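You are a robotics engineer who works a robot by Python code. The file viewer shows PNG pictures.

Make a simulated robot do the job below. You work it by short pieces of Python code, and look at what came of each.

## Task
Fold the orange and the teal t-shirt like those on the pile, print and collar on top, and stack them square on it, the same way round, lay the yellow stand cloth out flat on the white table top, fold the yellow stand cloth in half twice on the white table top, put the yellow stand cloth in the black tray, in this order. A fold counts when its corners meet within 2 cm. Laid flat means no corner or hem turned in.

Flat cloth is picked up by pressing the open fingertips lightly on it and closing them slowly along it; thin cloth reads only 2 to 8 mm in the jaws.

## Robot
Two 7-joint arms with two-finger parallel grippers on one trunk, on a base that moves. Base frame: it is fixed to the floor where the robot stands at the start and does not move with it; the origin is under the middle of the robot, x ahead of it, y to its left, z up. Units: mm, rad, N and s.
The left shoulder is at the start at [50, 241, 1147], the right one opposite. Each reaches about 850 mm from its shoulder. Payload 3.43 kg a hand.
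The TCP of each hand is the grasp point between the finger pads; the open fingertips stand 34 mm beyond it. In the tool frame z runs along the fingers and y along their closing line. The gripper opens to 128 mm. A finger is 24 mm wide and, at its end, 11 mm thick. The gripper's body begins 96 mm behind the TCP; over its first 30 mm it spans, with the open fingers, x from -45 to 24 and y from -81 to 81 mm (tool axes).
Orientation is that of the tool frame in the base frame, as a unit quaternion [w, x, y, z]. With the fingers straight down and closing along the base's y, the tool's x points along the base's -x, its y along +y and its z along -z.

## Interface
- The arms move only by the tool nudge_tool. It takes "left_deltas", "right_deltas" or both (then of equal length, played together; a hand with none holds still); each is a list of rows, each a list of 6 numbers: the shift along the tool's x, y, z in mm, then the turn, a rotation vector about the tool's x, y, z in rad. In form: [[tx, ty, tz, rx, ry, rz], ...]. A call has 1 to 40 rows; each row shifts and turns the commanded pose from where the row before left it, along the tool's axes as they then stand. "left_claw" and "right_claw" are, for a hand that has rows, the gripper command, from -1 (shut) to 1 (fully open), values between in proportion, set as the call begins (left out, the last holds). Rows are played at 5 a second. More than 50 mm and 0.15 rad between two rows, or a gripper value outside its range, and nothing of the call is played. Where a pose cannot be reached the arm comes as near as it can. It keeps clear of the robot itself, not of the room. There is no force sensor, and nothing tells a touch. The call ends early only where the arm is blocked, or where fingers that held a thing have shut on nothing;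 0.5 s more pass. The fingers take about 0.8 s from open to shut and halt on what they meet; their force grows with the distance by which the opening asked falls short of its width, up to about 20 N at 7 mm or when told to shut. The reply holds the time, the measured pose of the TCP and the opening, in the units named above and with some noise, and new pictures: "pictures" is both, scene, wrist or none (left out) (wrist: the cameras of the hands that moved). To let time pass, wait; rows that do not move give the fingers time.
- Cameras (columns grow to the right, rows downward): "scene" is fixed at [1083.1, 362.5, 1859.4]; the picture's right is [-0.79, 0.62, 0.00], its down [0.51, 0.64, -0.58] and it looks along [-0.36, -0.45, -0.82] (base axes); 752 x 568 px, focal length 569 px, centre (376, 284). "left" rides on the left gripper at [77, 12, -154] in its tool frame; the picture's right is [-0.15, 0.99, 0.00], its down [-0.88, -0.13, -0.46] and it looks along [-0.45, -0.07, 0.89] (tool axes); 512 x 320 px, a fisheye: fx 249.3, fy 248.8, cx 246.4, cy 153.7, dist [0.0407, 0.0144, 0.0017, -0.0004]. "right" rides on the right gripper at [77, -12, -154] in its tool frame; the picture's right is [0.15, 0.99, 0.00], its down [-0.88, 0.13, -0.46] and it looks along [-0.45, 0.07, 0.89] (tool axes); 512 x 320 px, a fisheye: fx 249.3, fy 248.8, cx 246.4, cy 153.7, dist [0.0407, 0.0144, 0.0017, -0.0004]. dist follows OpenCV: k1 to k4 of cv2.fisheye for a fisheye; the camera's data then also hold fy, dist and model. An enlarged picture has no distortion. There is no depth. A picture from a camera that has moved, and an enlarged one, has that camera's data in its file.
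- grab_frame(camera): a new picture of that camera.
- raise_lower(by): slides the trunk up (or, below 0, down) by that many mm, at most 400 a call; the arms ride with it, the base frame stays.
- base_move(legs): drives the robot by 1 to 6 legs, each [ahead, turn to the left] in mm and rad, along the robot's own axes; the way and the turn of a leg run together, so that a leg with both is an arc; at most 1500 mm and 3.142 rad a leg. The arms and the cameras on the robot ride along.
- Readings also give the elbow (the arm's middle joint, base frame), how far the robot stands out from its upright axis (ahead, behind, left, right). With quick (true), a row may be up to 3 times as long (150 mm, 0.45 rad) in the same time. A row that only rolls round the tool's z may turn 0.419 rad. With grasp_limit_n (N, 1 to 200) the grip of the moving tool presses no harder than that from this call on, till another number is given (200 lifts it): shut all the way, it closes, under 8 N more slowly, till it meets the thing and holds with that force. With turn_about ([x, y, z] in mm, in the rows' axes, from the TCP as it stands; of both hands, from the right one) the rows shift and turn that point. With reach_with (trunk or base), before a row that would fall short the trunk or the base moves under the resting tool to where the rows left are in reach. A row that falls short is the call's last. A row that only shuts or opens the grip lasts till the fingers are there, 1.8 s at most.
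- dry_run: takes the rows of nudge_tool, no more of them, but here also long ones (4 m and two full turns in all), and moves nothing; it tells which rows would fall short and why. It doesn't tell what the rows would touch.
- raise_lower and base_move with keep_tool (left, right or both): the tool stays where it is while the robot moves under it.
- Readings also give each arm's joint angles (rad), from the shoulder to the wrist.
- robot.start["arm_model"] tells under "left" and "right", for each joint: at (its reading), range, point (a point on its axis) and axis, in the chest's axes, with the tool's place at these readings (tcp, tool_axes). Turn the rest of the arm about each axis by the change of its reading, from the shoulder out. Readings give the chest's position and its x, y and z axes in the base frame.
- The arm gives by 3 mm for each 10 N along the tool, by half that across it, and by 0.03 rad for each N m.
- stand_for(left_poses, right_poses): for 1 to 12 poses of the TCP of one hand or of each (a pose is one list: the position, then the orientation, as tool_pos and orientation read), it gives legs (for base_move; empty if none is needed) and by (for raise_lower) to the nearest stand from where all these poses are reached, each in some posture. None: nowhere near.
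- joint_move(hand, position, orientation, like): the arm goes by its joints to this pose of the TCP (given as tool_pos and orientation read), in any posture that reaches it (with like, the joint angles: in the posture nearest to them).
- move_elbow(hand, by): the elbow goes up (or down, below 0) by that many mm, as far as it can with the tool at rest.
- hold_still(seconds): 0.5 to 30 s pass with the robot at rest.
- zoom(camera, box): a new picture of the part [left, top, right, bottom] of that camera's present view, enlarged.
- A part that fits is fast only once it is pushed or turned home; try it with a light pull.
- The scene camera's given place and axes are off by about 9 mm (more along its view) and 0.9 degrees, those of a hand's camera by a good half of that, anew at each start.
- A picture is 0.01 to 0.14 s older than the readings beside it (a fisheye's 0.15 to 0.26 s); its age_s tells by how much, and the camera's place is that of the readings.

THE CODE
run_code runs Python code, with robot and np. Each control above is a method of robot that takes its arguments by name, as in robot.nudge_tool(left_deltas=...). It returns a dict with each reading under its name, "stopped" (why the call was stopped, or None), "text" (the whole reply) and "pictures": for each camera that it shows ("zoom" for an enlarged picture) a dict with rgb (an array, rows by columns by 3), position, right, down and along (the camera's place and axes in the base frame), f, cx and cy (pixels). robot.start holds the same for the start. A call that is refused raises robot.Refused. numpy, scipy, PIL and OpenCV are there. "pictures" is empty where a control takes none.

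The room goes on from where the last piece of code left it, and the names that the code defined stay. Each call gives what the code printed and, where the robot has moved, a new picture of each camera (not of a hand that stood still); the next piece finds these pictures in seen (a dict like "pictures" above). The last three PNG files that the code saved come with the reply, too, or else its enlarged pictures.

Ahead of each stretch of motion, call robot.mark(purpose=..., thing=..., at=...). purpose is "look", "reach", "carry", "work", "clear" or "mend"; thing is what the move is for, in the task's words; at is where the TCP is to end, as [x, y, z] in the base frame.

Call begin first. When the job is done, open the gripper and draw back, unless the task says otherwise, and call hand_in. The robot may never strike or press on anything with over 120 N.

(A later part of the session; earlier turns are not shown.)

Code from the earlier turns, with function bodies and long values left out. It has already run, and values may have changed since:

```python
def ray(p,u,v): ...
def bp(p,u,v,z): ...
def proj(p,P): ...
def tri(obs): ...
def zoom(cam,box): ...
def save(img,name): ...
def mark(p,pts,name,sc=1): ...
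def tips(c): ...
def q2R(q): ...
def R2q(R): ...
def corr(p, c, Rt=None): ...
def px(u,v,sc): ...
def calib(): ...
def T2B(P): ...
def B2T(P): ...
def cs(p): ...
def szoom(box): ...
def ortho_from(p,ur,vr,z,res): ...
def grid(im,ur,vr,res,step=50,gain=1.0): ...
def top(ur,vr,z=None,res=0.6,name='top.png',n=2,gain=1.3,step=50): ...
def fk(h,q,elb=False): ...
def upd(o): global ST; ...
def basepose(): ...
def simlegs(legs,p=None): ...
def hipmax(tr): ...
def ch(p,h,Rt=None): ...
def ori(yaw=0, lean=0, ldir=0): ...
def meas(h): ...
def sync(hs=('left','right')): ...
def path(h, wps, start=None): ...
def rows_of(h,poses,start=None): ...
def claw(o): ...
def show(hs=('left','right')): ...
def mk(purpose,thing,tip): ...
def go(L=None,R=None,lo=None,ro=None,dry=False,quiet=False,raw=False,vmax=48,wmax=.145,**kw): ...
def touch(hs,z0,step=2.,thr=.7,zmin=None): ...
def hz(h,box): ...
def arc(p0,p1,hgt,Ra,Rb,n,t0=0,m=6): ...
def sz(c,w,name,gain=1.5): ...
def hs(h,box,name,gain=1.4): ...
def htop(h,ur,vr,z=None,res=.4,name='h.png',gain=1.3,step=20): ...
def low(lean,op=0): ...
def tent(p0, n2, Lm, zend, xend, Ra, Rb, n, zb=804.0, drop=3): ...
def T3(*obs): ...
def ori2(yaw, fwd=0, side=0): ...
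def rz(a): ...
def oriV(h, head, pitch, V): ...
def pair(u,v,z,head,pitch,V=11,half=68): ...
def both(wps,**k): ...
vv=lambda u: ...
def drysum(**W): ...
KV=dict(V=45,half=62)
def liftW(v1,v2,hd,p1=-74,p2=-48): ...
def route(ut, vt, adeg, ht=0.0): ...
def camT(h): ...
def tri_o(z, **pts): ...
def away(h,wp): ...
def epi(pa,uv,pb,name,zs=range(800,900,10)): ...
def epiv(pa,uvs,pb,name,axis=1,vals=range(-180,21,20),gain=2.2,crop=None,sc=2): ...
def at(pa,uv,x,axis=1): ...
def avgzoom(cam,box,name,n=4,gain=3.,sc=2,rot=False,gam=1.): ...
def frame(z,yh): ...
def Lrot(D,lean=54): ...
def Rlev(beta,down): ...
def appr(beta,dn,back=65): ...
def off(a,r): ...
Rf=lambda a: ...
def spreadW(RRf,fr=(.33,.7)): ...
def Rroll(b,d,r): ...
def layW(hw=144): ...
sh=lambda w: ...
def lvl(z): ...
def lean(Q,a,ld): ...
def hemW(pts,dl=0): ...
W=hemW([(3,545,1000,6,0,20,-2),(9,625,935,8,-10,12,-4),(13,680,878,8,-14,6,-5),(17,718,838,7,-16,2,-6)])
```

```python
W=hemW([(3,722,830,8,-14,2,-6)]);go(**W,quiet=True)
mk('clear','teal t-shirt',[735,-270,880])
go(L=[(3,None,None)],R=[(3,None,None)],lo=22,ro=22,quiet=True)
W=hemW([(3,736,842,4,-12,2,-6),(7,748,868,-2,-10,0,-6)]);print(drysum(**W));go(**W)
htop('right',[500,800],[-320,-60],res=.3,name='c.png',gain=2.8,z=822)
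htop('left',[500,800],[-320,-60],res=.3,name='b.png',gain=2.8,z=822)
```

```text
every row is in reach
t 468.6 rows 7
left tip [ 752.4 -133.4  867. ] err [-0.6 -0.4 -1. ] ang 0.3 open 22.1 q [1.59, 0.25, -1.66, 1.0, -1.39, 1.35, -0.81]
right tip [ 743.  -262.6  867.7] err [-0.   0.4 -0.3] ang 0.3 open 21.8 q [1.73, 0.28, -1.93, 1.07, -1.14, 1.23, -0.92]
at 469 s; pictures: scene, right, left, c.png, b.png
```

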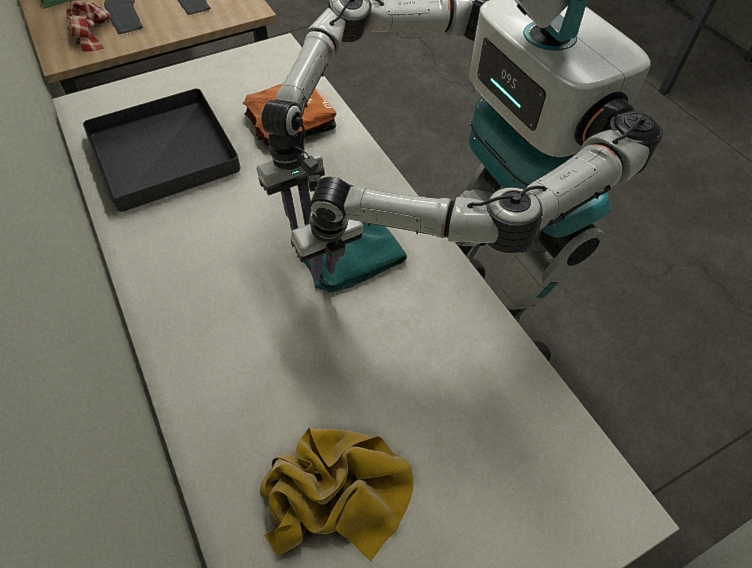

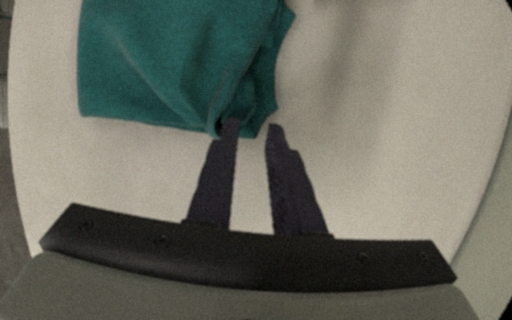

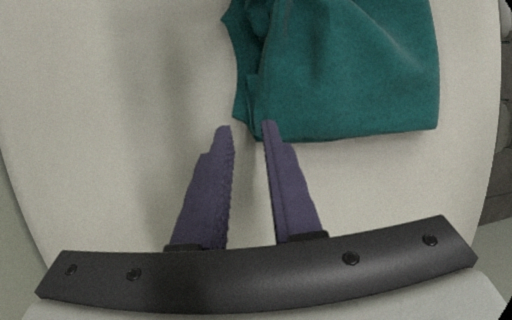

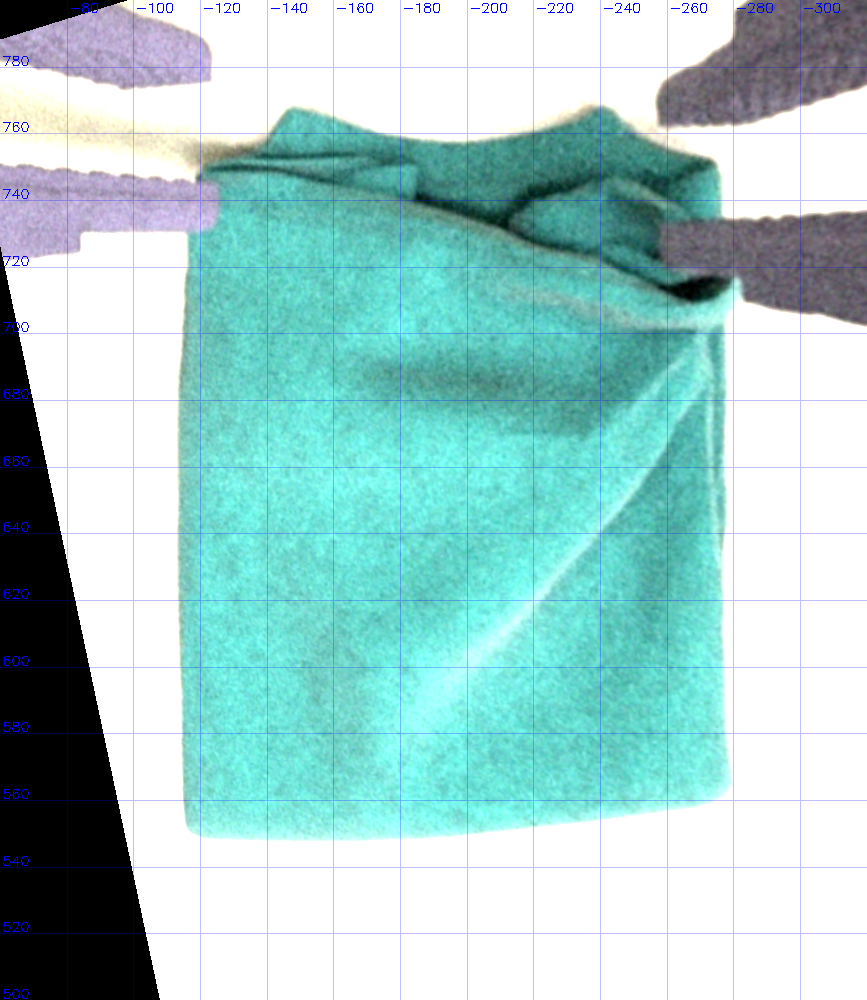

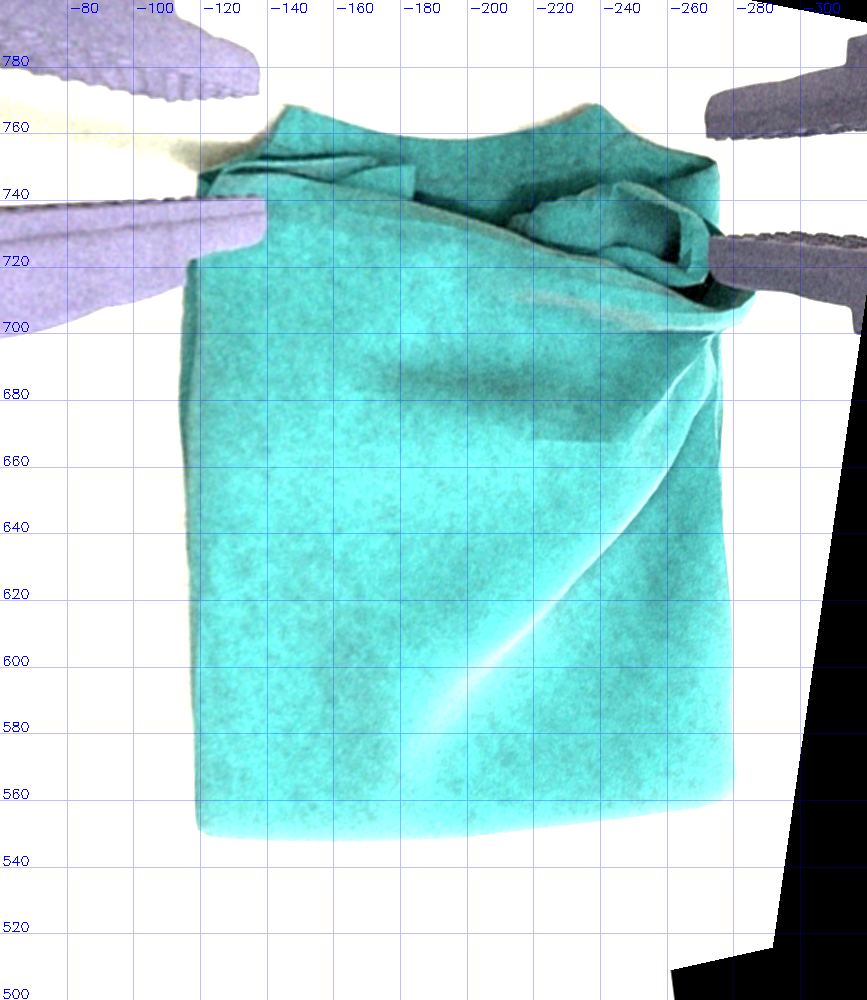

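```python
Lw=[(5,[660,-138,856],oriV('left',0,0,12)),(9,[650,-136,817.5],None)]
Rw=[(5,[678,-258,858],oriV('right',0,-10,12)),(9,[672,-256,826],None)]
print(drysum(L=Lw,R=Rw))
mk('work','teal t-shirt',[735,-256,823])
go(L=Lw,R=Rw,lo=80,ro=0)
go(R=[(2,[682,-256,823],None),(8,[728,-257,822],None)])
htop('right',[500,800],[-320,-60],res=.3,name='c.png',gain=2.8,z=822)
htop('left',[500,800],[-320,-60],res=.3,name='b.png',gain=2.8,z=822)
```

```text
every row is in reach
t 470.8 rows 9
left tip [ 649.7 -136.5  817.5] err [-0.3 -0.5  0. ] ang 0.1 open 79.6 q [1.55, 0.46, -1.74, 1.52, -1.48, 1.21, -0.53]
right tip [ 671.8 -255.3  826.4] err [-0.2  0.7  0.4] ang 0.2 open 0.0 q [1.83, 0.43, -2.1, 1.65, -1.42, 0.88, -0.45]
t 472.9 rows 8
right tip [ 728.1 -256.6  822.2] err [0.1 0.4 0.2] ang 0.2 open 0.0 q [1.74, 0.36, -2.04, 1.37, -1.33, 0.94, -0.67]
at 473 s; pictures: scene, right, left, c.png, b.png
```

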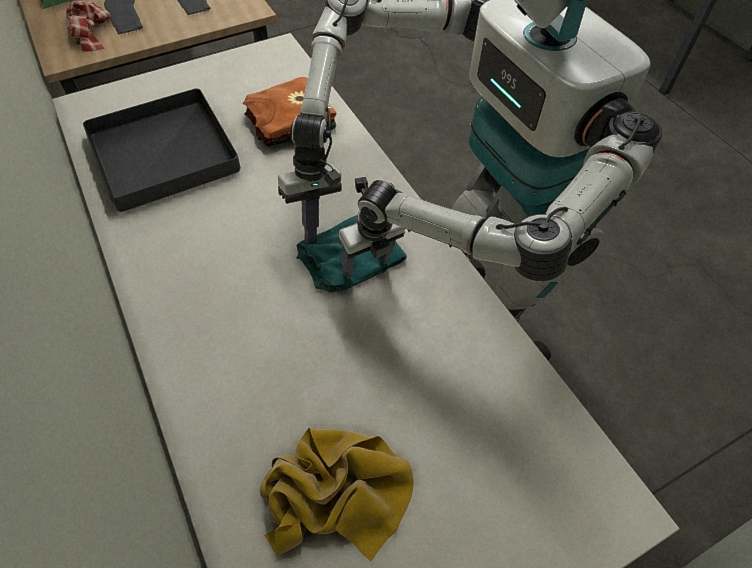

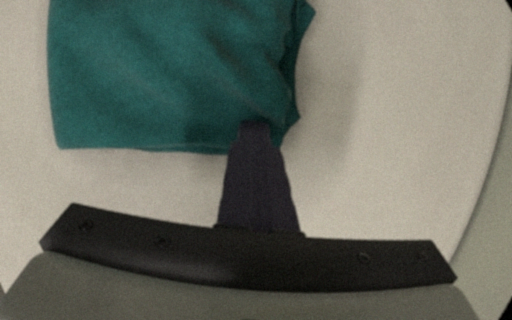

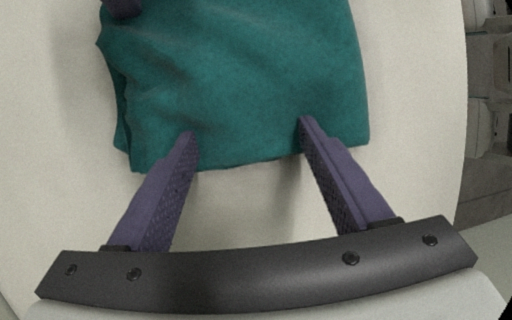

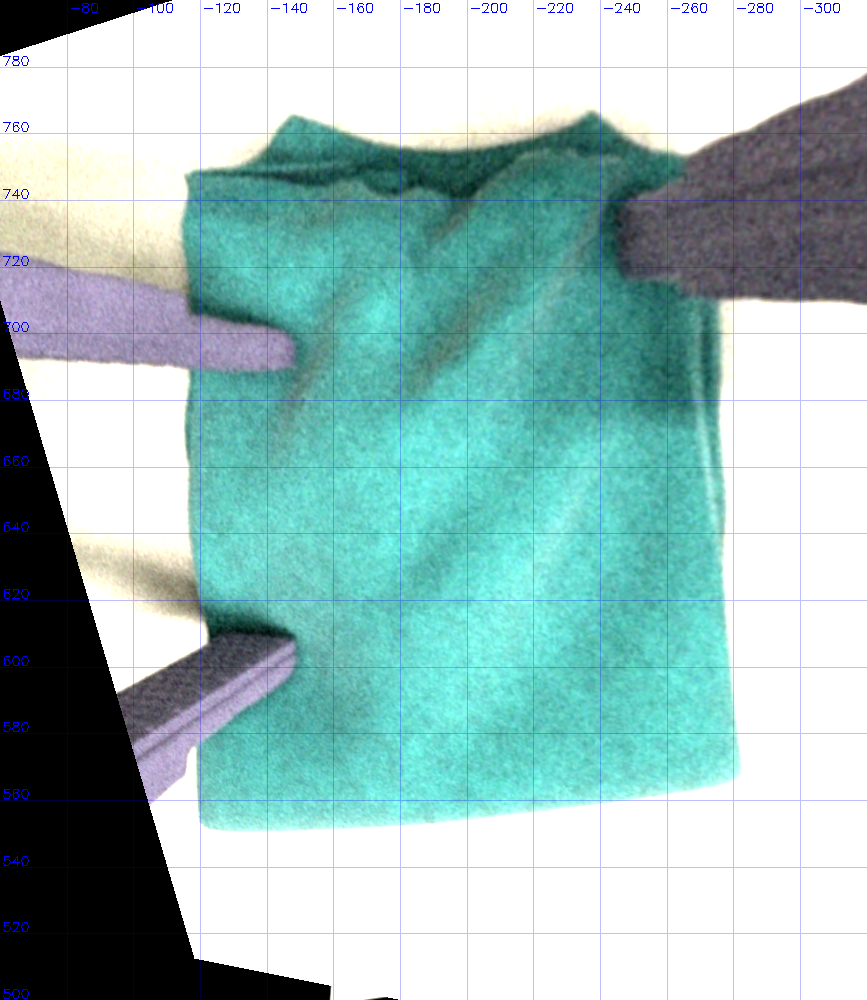

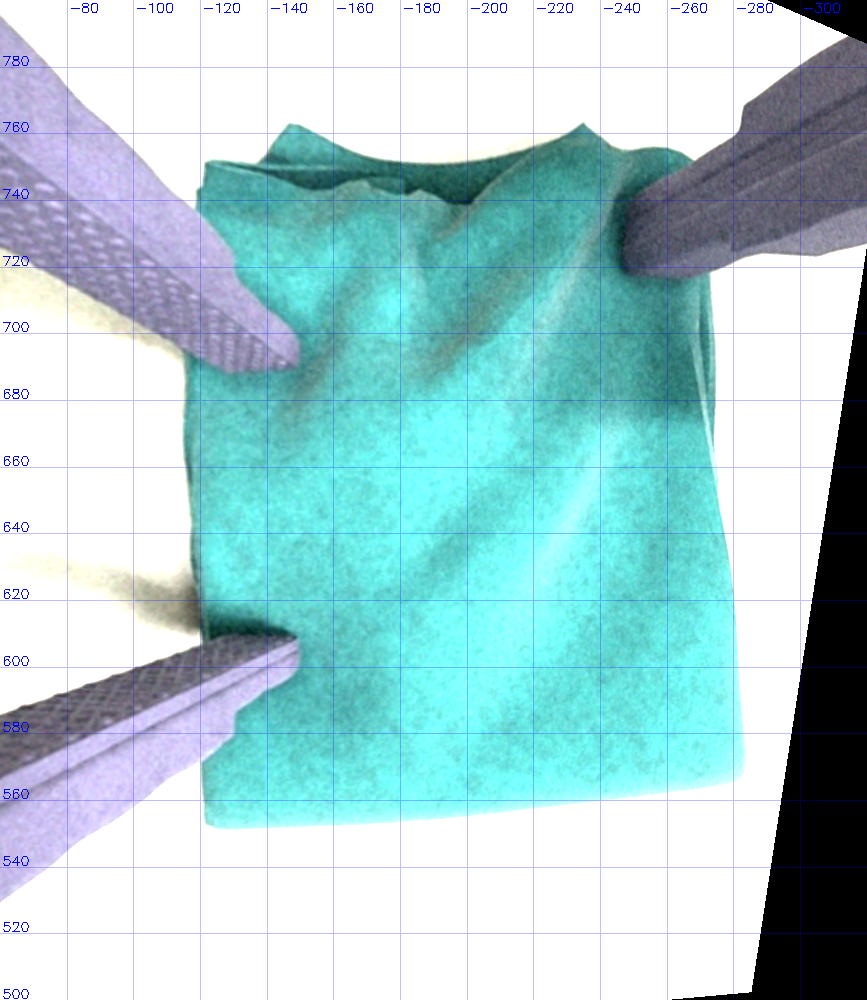

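```python
Lw=[(3,[650,-130,860],None),(12,[540,30,930],oriV('left',0,-20,25))]
Rw=[(3,[728,-257,862],None),(11,[665,-205,872],ori(-22,0,0)),(15,[657,-198,845],ori(4,0,0)),(20,[657,-198,811],None)]
print(drysum(L=Lw,R=Rw))
mk('reach','teal t-shirt',[657,-198,811])
go(L=Lw[:1],R=Rw[:1],quiet=True)
sh=lambda w,k:[(t-k,p,Q) for t,p,Q in w if t>k]
go(L=sh(Lw,3),R=sh(Rw,3),ro=112)
top([480,830],[-370,-20],name='a.png',gain=2.4,res=.4,z=818)
```

```text
every row is in reach
t 478.5 rows 18
left tip [540.8  30.3 929.5] err [ 0.8  0.3 -0.5] ang 0.3 open 79.6 q [1.68, 1.5, -1.62, 2.36, -1.48, 1.06, -0.8]
right tip [ 656.8 -197.4  812.5] err [-0.2  0.6  1.5] ang 0.2 open 111.5 q [1.68, 0.11, -1.94, 1.28, -1.35, 1.26, -2.1]
at 479 s; pictures: scene, right, left, a.png
```

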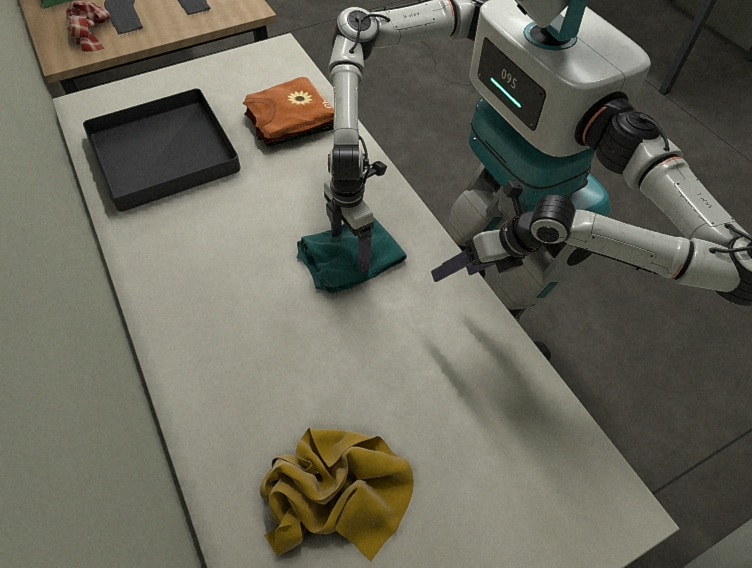

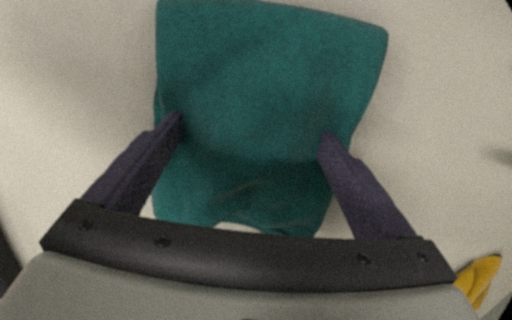

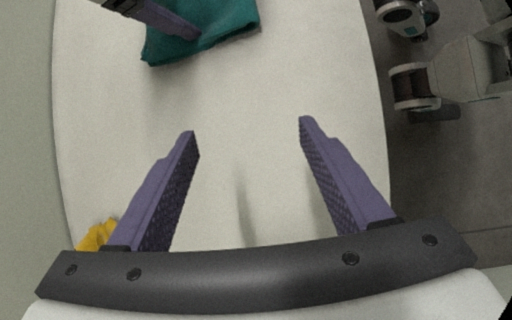

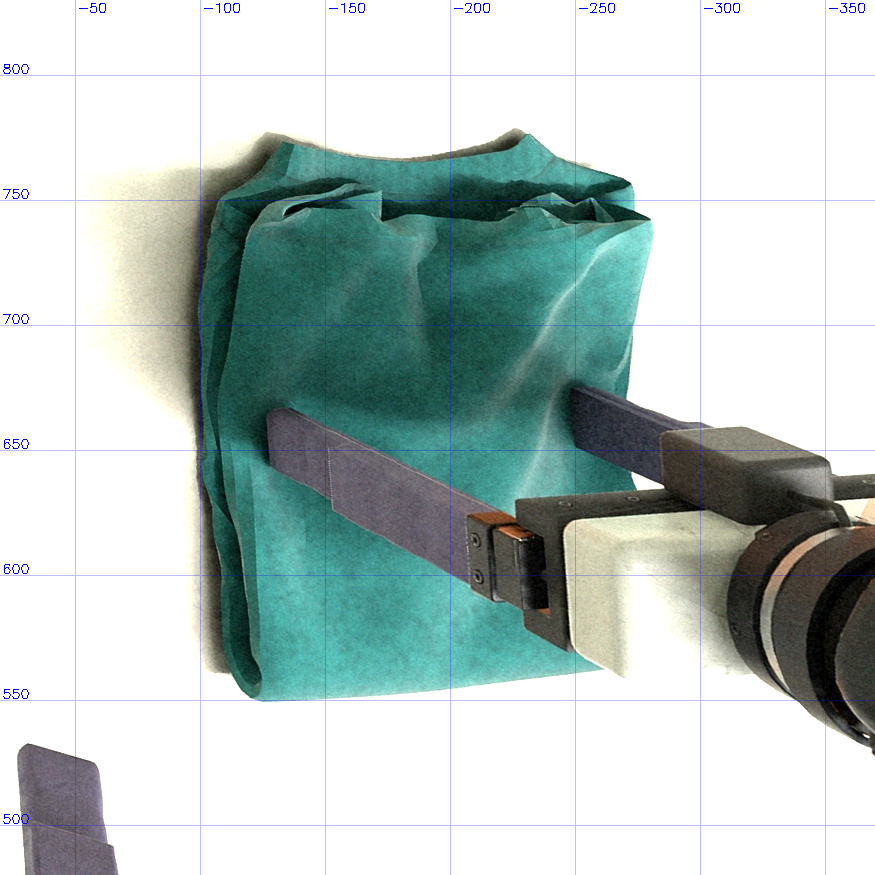

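```python
vb=basepose()[1]
Rw=[(8,[615,-197,810.6],ori(-56,0,0)),(16,[565,-195,810.6],ori(-117,0,0)),(24,[515,-192,810.6],ori(-174,0,0)),(28,[486,vb,810.6],ori(-179,0,0))]
print(drysum(R=Rw))
mk('work','teal t-shirt',[486,vb,811])
go(R=Rw)
top([340,640],[-340,-40],name='a.png',gain=2.4,res=.35,z=818)
htop('right',[340,640],[-340,-40],res=.35,name='c.png',gain=2.8,z=820)
htop('left',[340,640],[-340,-40],res=.35,name='b.png',gain=2.8,z=815)
```

```text
every row is in reach
t 484.5 rows 28
right tip [ 486.6 -190.5  812.1] err [0.6 0.4 1.5] ang 0.6 open 111.9 q [2.06, 0.01, -2.23, 1.95, -1.25, 0.84, 1.62]
at 485 s; pictures: scene, right, a.png, c.png, b.png
```

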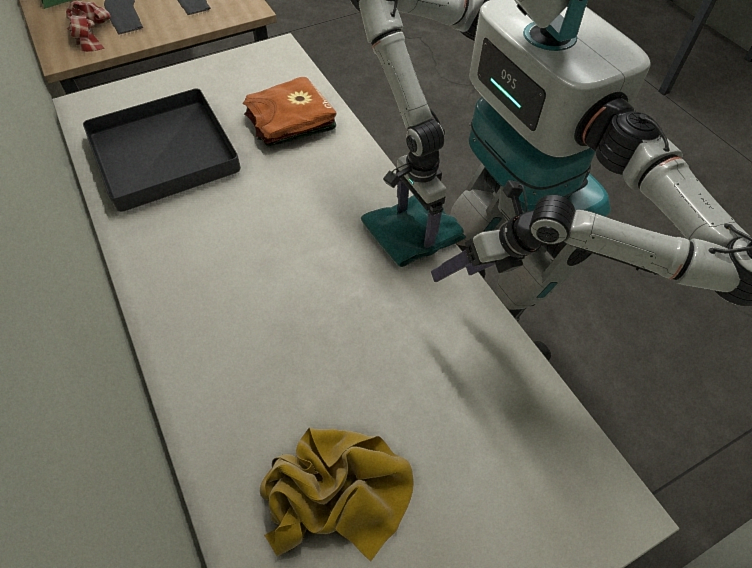

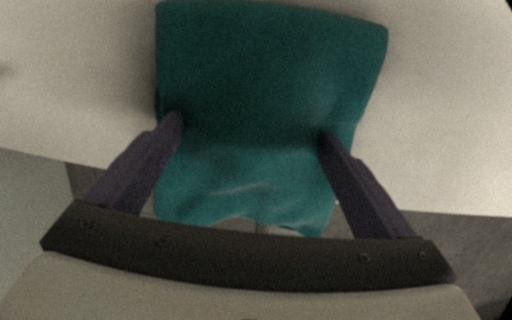

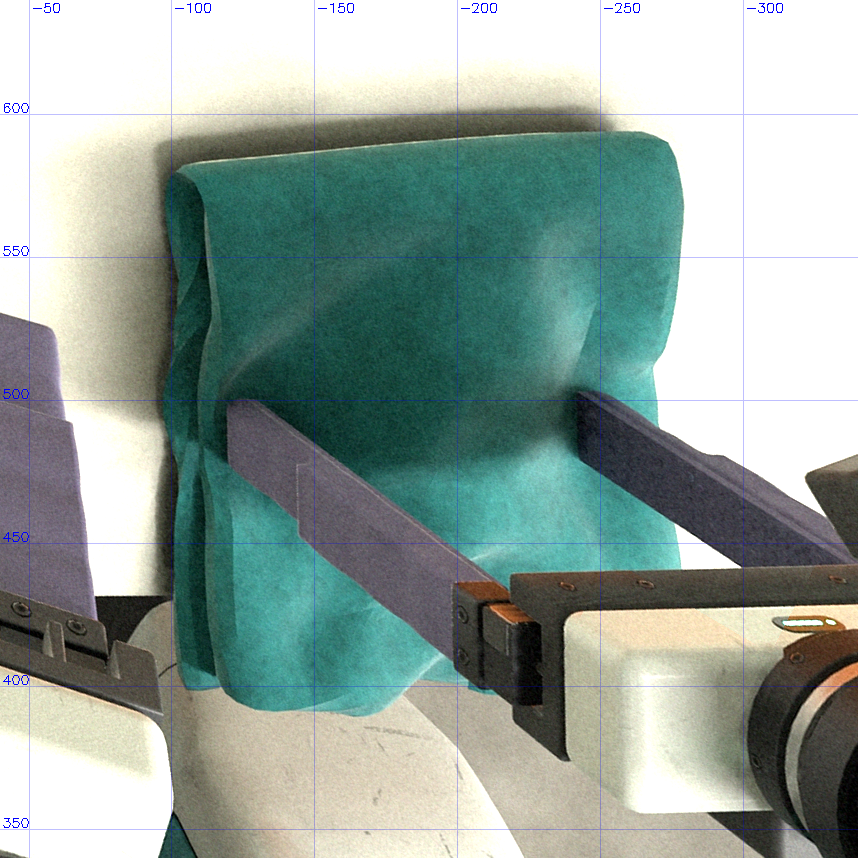

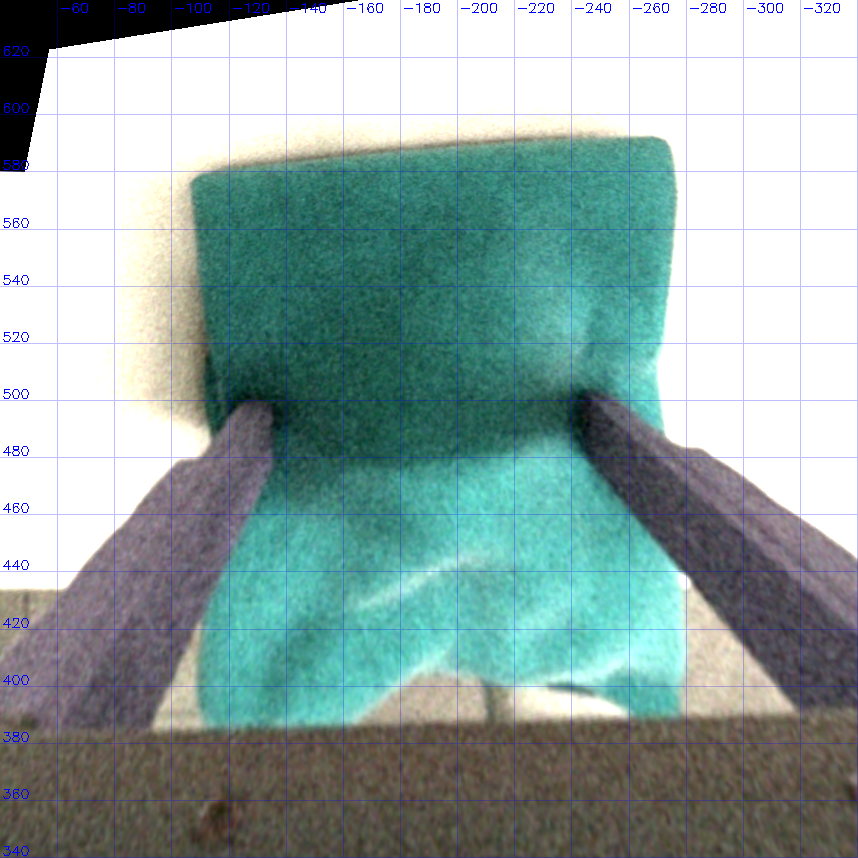

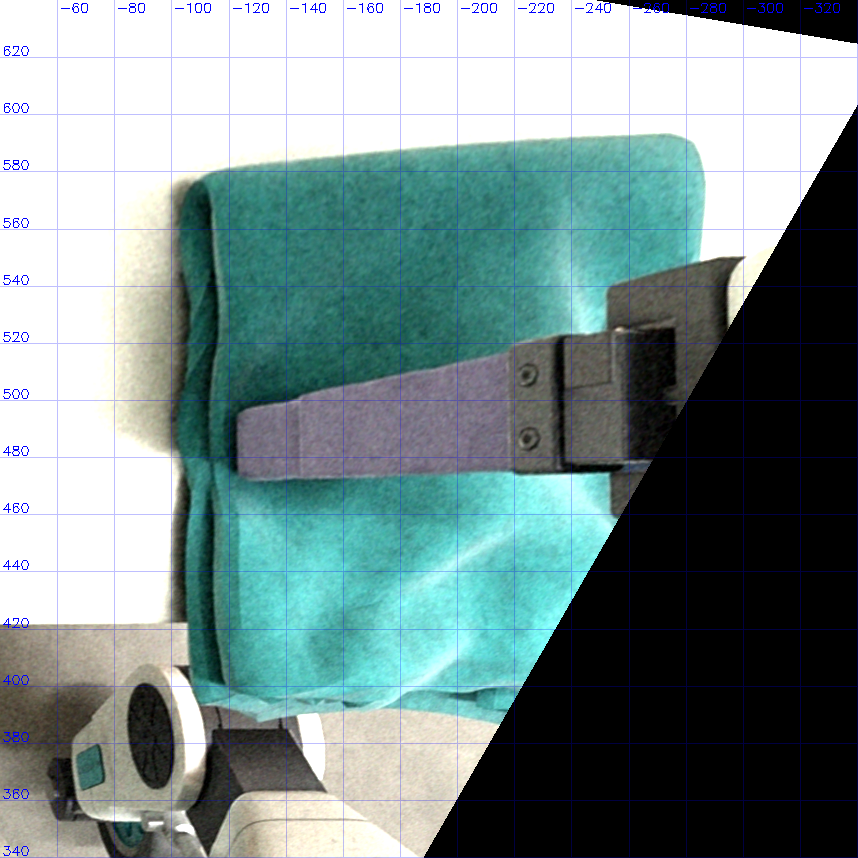

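```python
print(KV)
top([450,760],[-830,-550],name='a.png',gain=1.3,res=.35,z=864,step=20)
```

```text
{'V': 45, 'half': 62}
at 485 s; pictures: a.png
```

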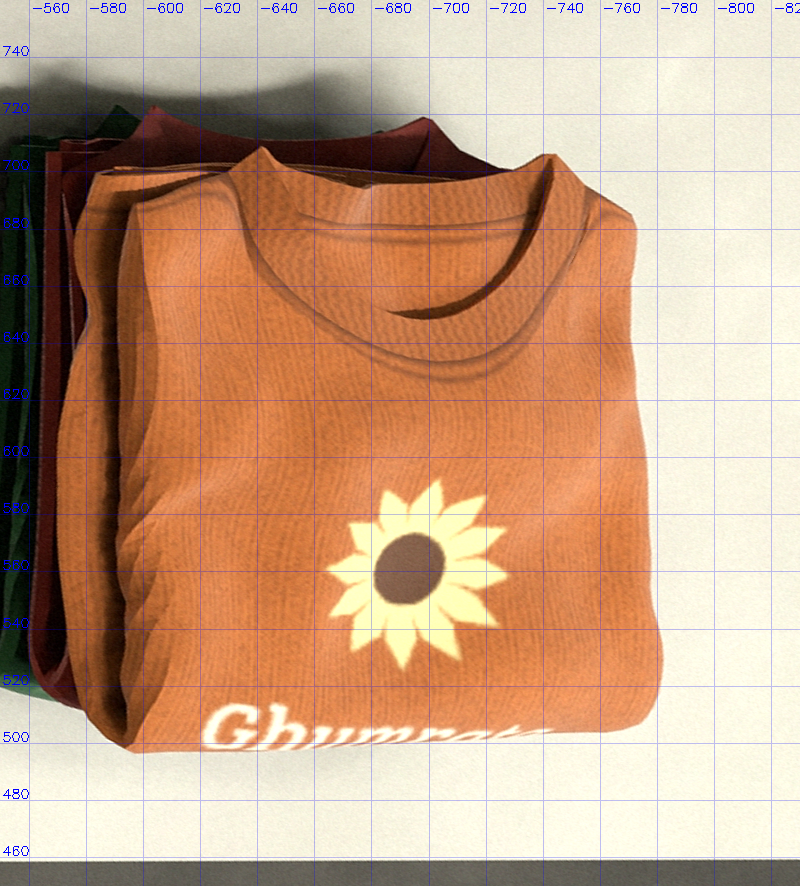

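```python
go(R=[(2,[480,vb,810.6],None)],quiet=True)
mk('clear','teal t-shirt',[485,vb-20,890])
go(R=[(4,[482,vb,860],None),(12,[490,vb-75,885],oriV('right',-10,0,25))],L=[(12,[500,vb+85,885],oriV('left',0,0,30))],ro=100)
mk('reach','teal t-shirt',[407,vb-62,806])
o=upd(robot.base_move(legs=[[-271,-0.004]]));print(basepose(),o['stopped']);sync(['left','right']);show()
top([340,640],[-340,-40],name='a.png',gain=2.4,res=.35,z=815)
A=sz([440,-190,810],110,'b.png',3.0)
```

```text
t 488.7 rows 15
left tip [ 501.  -105.8  884.7] err [ 1.   0.1 -0.3] ang 0.2 open 79.6 q [1.59, 1.02, -1.68, 2.25, -1.43, 1.0, -0.4]
right tip [ 490.2 -265.8  885.4] err [0.2 0.1 0.4] ang 0.4 open 99.6 q [2.1, 0.82, -2.2, 2.35, -1.46, 0.72, -0.01]
(np.float64(-120.60777507411274), np.float64(-187.28396779135215), np.float64(-0.0008368528876023518)) None
left tip [ 228.5 -107.7  884.3] err [0. 0. 0.] ang 0.0 open 79.6 q [1.59, 1.02, -1.69, 2.25, -1.44, 1.0, -0.4]
right tip [ 217.1 -267.4  885.4] err [0. 0. 0.] ang 0.0 open 99.6 q [2.1, 0.81, -2.2, 2.35, -1.46, 0.73, -0.01]
at 491 s; pictures: scene, right, left, a.png, b.png
```

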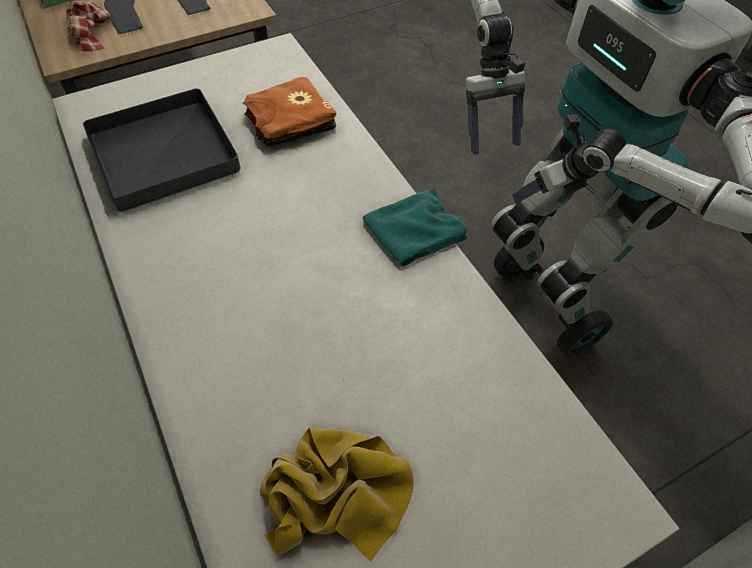

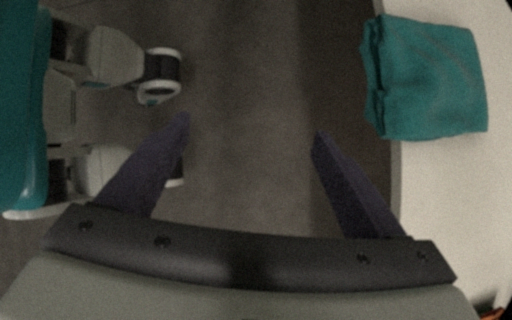

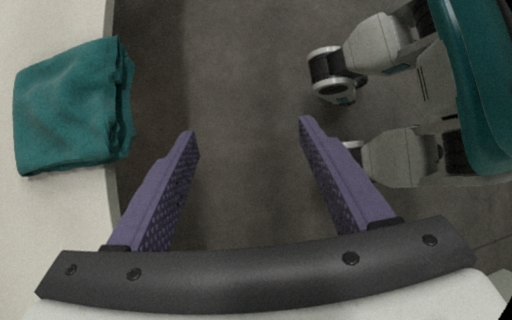

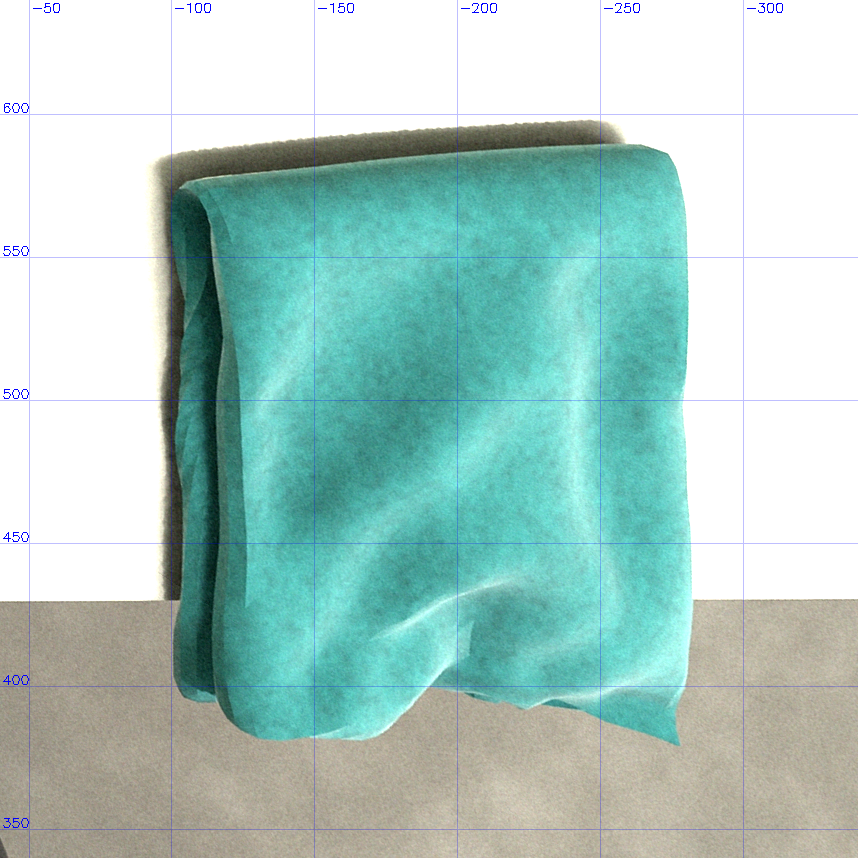

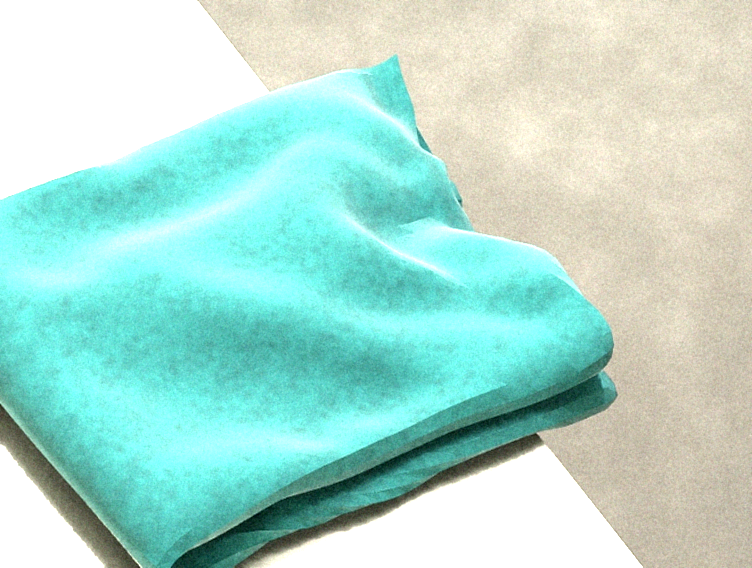

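```python
KV=dict(V=45,half=60)
W=both([(7,232,-193,810,0,-15),(20,345,-193,806,0,-83)],V=45,half=85)
W2=both([(24,362,-193,806,0,-83)],V=45,half=76)
W={k:W[k]+W2[k] for k in W}
print(drysum(**W))
W3=both([(30,407,-193,806,0,-83)],**KV);print(drysum(**{k:W[k]+W3[k] for k in W}))
```

```text
every row is in reach
every row is in reach
at 491 s; pictures: scene
```

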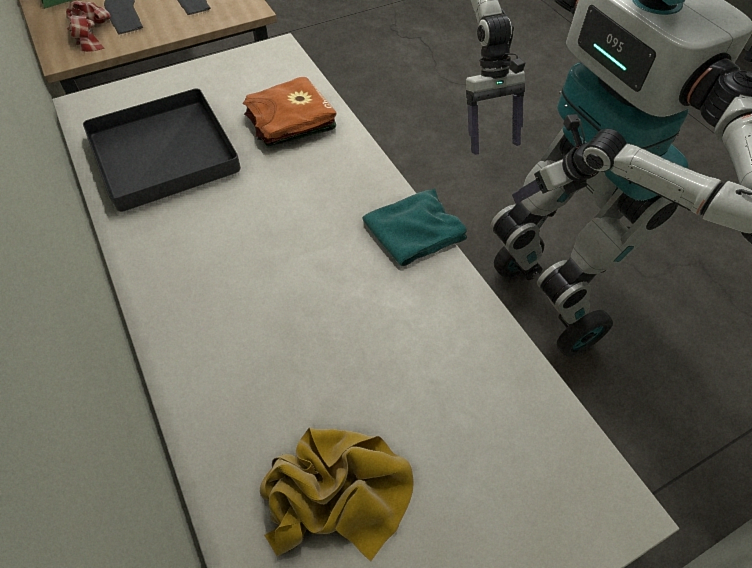

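```python
go(**W,lo=90,ro=90)
C=avgzoom('right',[150,0,370,170],'c.png',gain=3.0,sc=1.8)
B=avgzoom('left',[140,0,360,170],'b.png',gain=3.0,sc=1.8)
```

```text
t 496.1 rows 24
left tip [ 361.8 -117.2  806.3] err [-0.2 -0.2  0.3] ang 0.3 open 89.4 q [0.05, 0.81, -0.76, 1.86, -2.7, -0.16, -1.32]
right tip [ 361.8 -268.9  806. ] err [-0.2  0.1  0. ] ang 0.3 open 89.8 q [0.07, 0.81, -0.78, 1.86, -2.72, -0.16, -1.3]
at 496 s; pictures: scene, right, left, c.png, b.png
```

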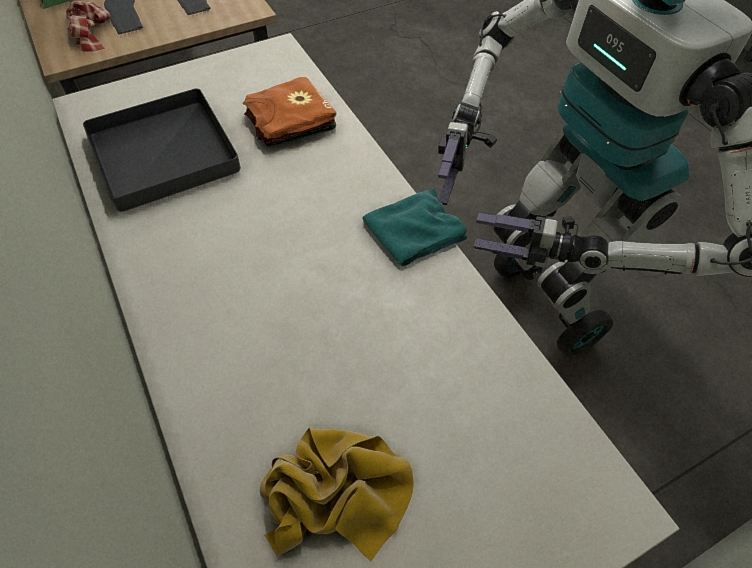

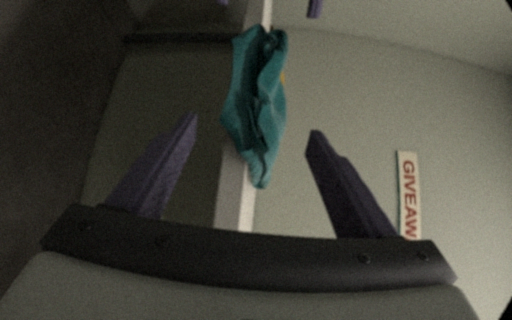

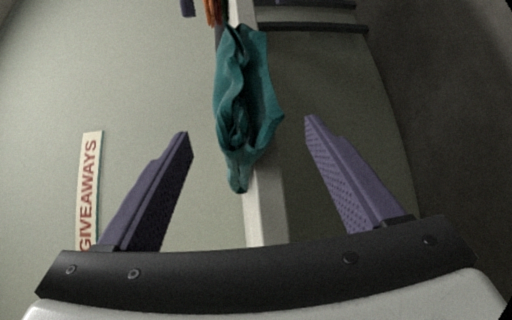

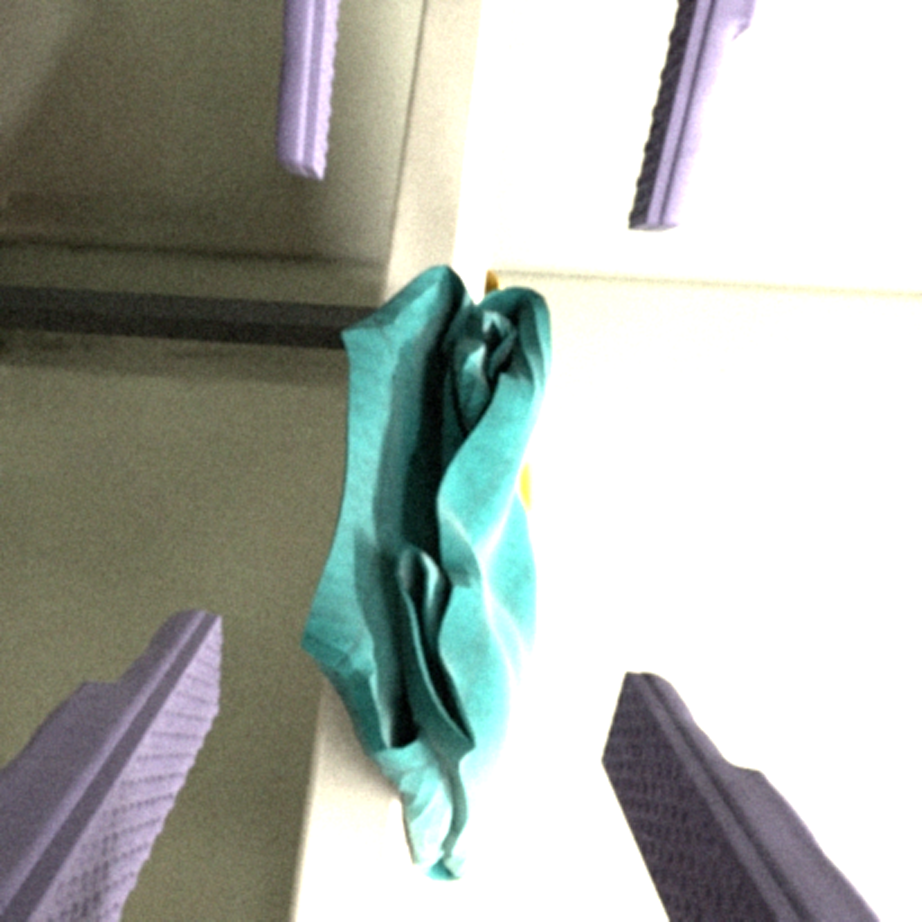

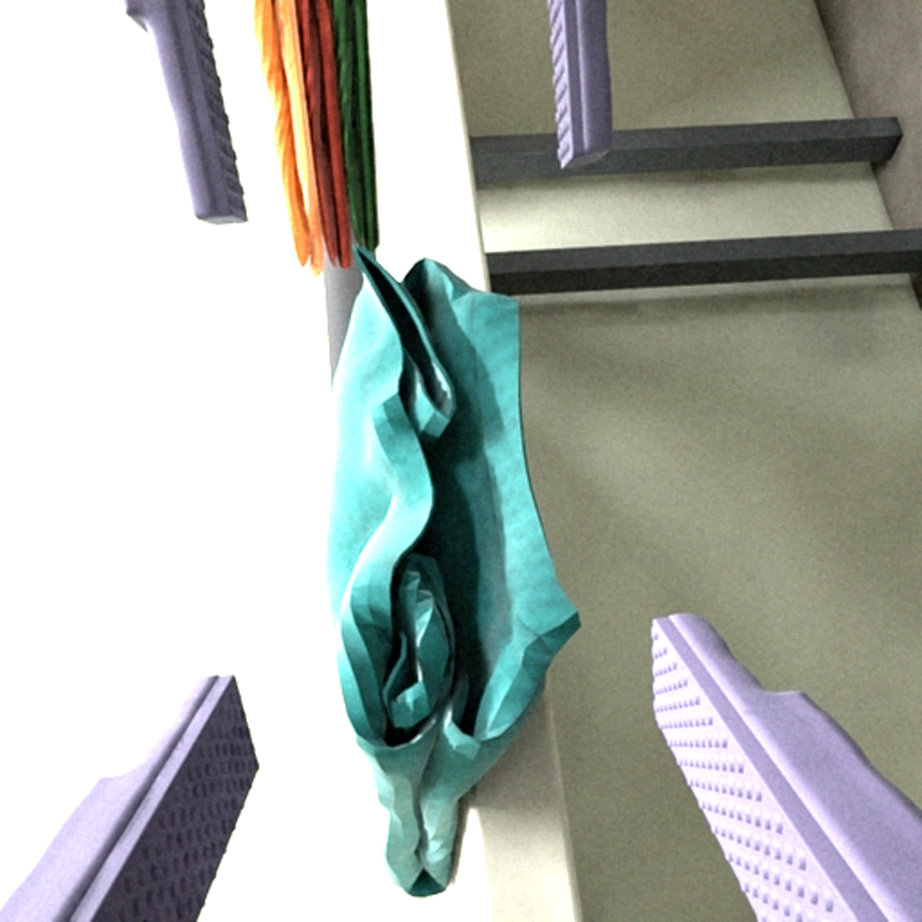

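```python
mk('reach','teal t-shirt',[407,-253,806])
go(**both([(5,407,-193,807,0,-83)],**KV),quiet=True)
go(L=[(8,None,None)],R=[(8,None,None)],lo=0,ro=0,grasp_limit_n=12)
C=avgzoom('right',[150,0,370,170],'c.png',gain=3.0,sc=1.5)
B=avgzoom('left',[140,0,360,170],'b.png',gain=3.0,sc=1.5)
A=sz([440,-190,810],130,'a.png',3.0)
```

```text
t 503.0 rows 8
left tip [ 406.4 -133.2  807.8] err [-0.6 -0.2  0.8] ang 0.3 open 9.9 q [0.27, 0.76, -0.92, 1.74, -2.48, -0.16, -1.46]
right tip [ 407.  -253.1  807.8] err [ 0.  -0.1  0.8] ang 0.1 open 7.5 q [0.31, 0.77, -0.96, 1.73, -2.41, -0.18, -1.5]
at 503 s; pictures: scene, right, left, c.png, b.png, a.png
```

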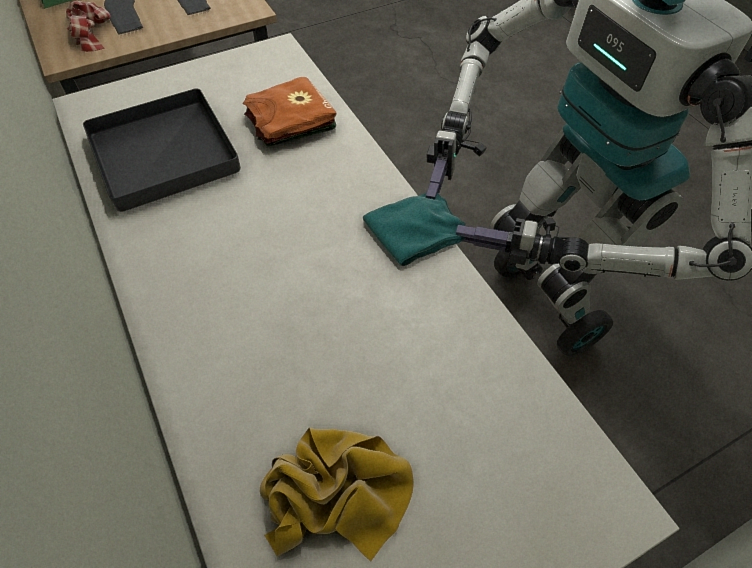

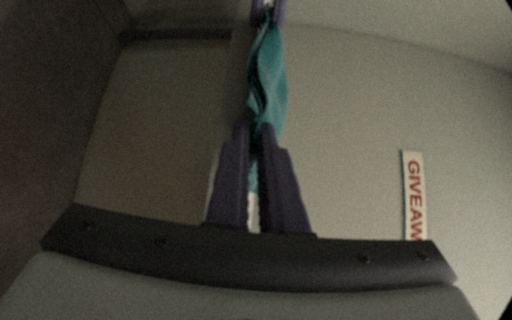

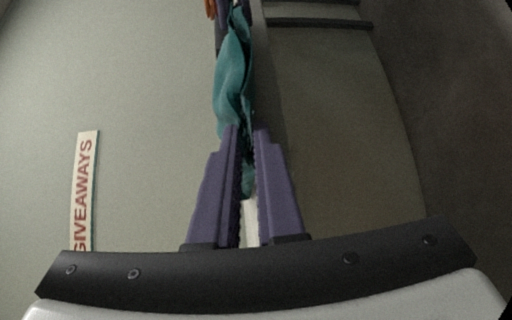

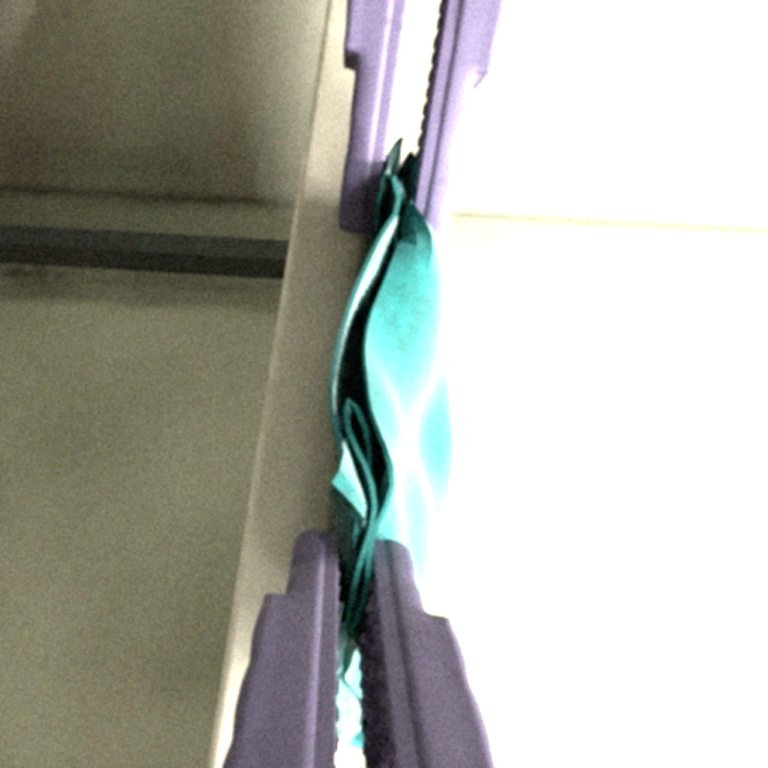

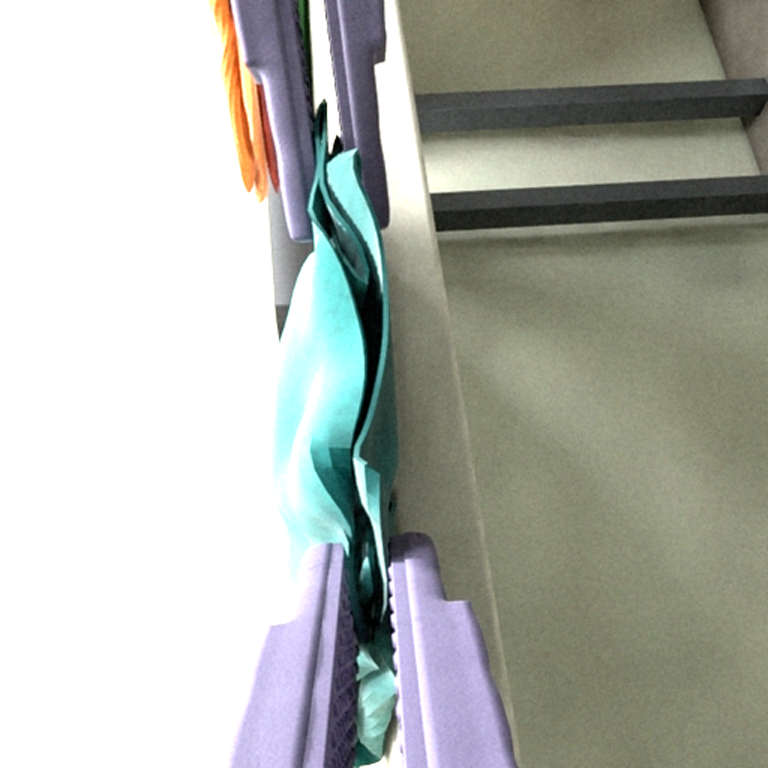

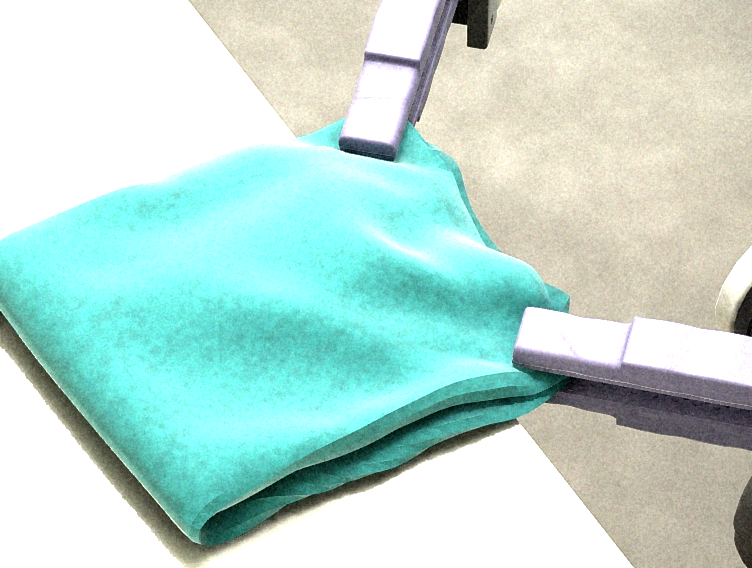

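```python
W=both([(4,412,-193,840,0,-74),(11,438,-192,935,0,-48),(18,448,-190,1025,0,-22),(24,390,-188,1078,0,-8),(32,250,-187,1105,0,0)],**KV)
print(drysum(**W))
mk('carry','teal t-shirt',[250,-247,1105])
go(**W,grasp_limit_n=15)
A=sz([250,-187,1010],200,'a.png',3.0)
C=hs('right',[0,0,512,320],'c.png',2.2)
legs=route(178,-686,-72)
```

```text
every row is in reach
t 510.0 rows 32
left tip [ 249.5 -127.7 1105.2] err [-0.5 -0.7  0.2] ang 0.2 open 9.2 q [1.26, 0.77, -0.6, 2.04, -1.18, 1.58, -0.25]
right tip [ 251.  -247.5 1105. ] err [ 1.  -0.5  0. ] ang 0.1 open 6.8 q [1.31, 0.78, -0.68, 2.02, -1.17, 1.53, -0.27]
[[0, -1.2438002085483149], [384.13294090118694, 0], [237.76039036626275, 1.2566370614359172]] [ 178. -686.   -0.] hip 313.00473600819817
at 511 s; pictures: scene, right, left, a.png, c.png
```

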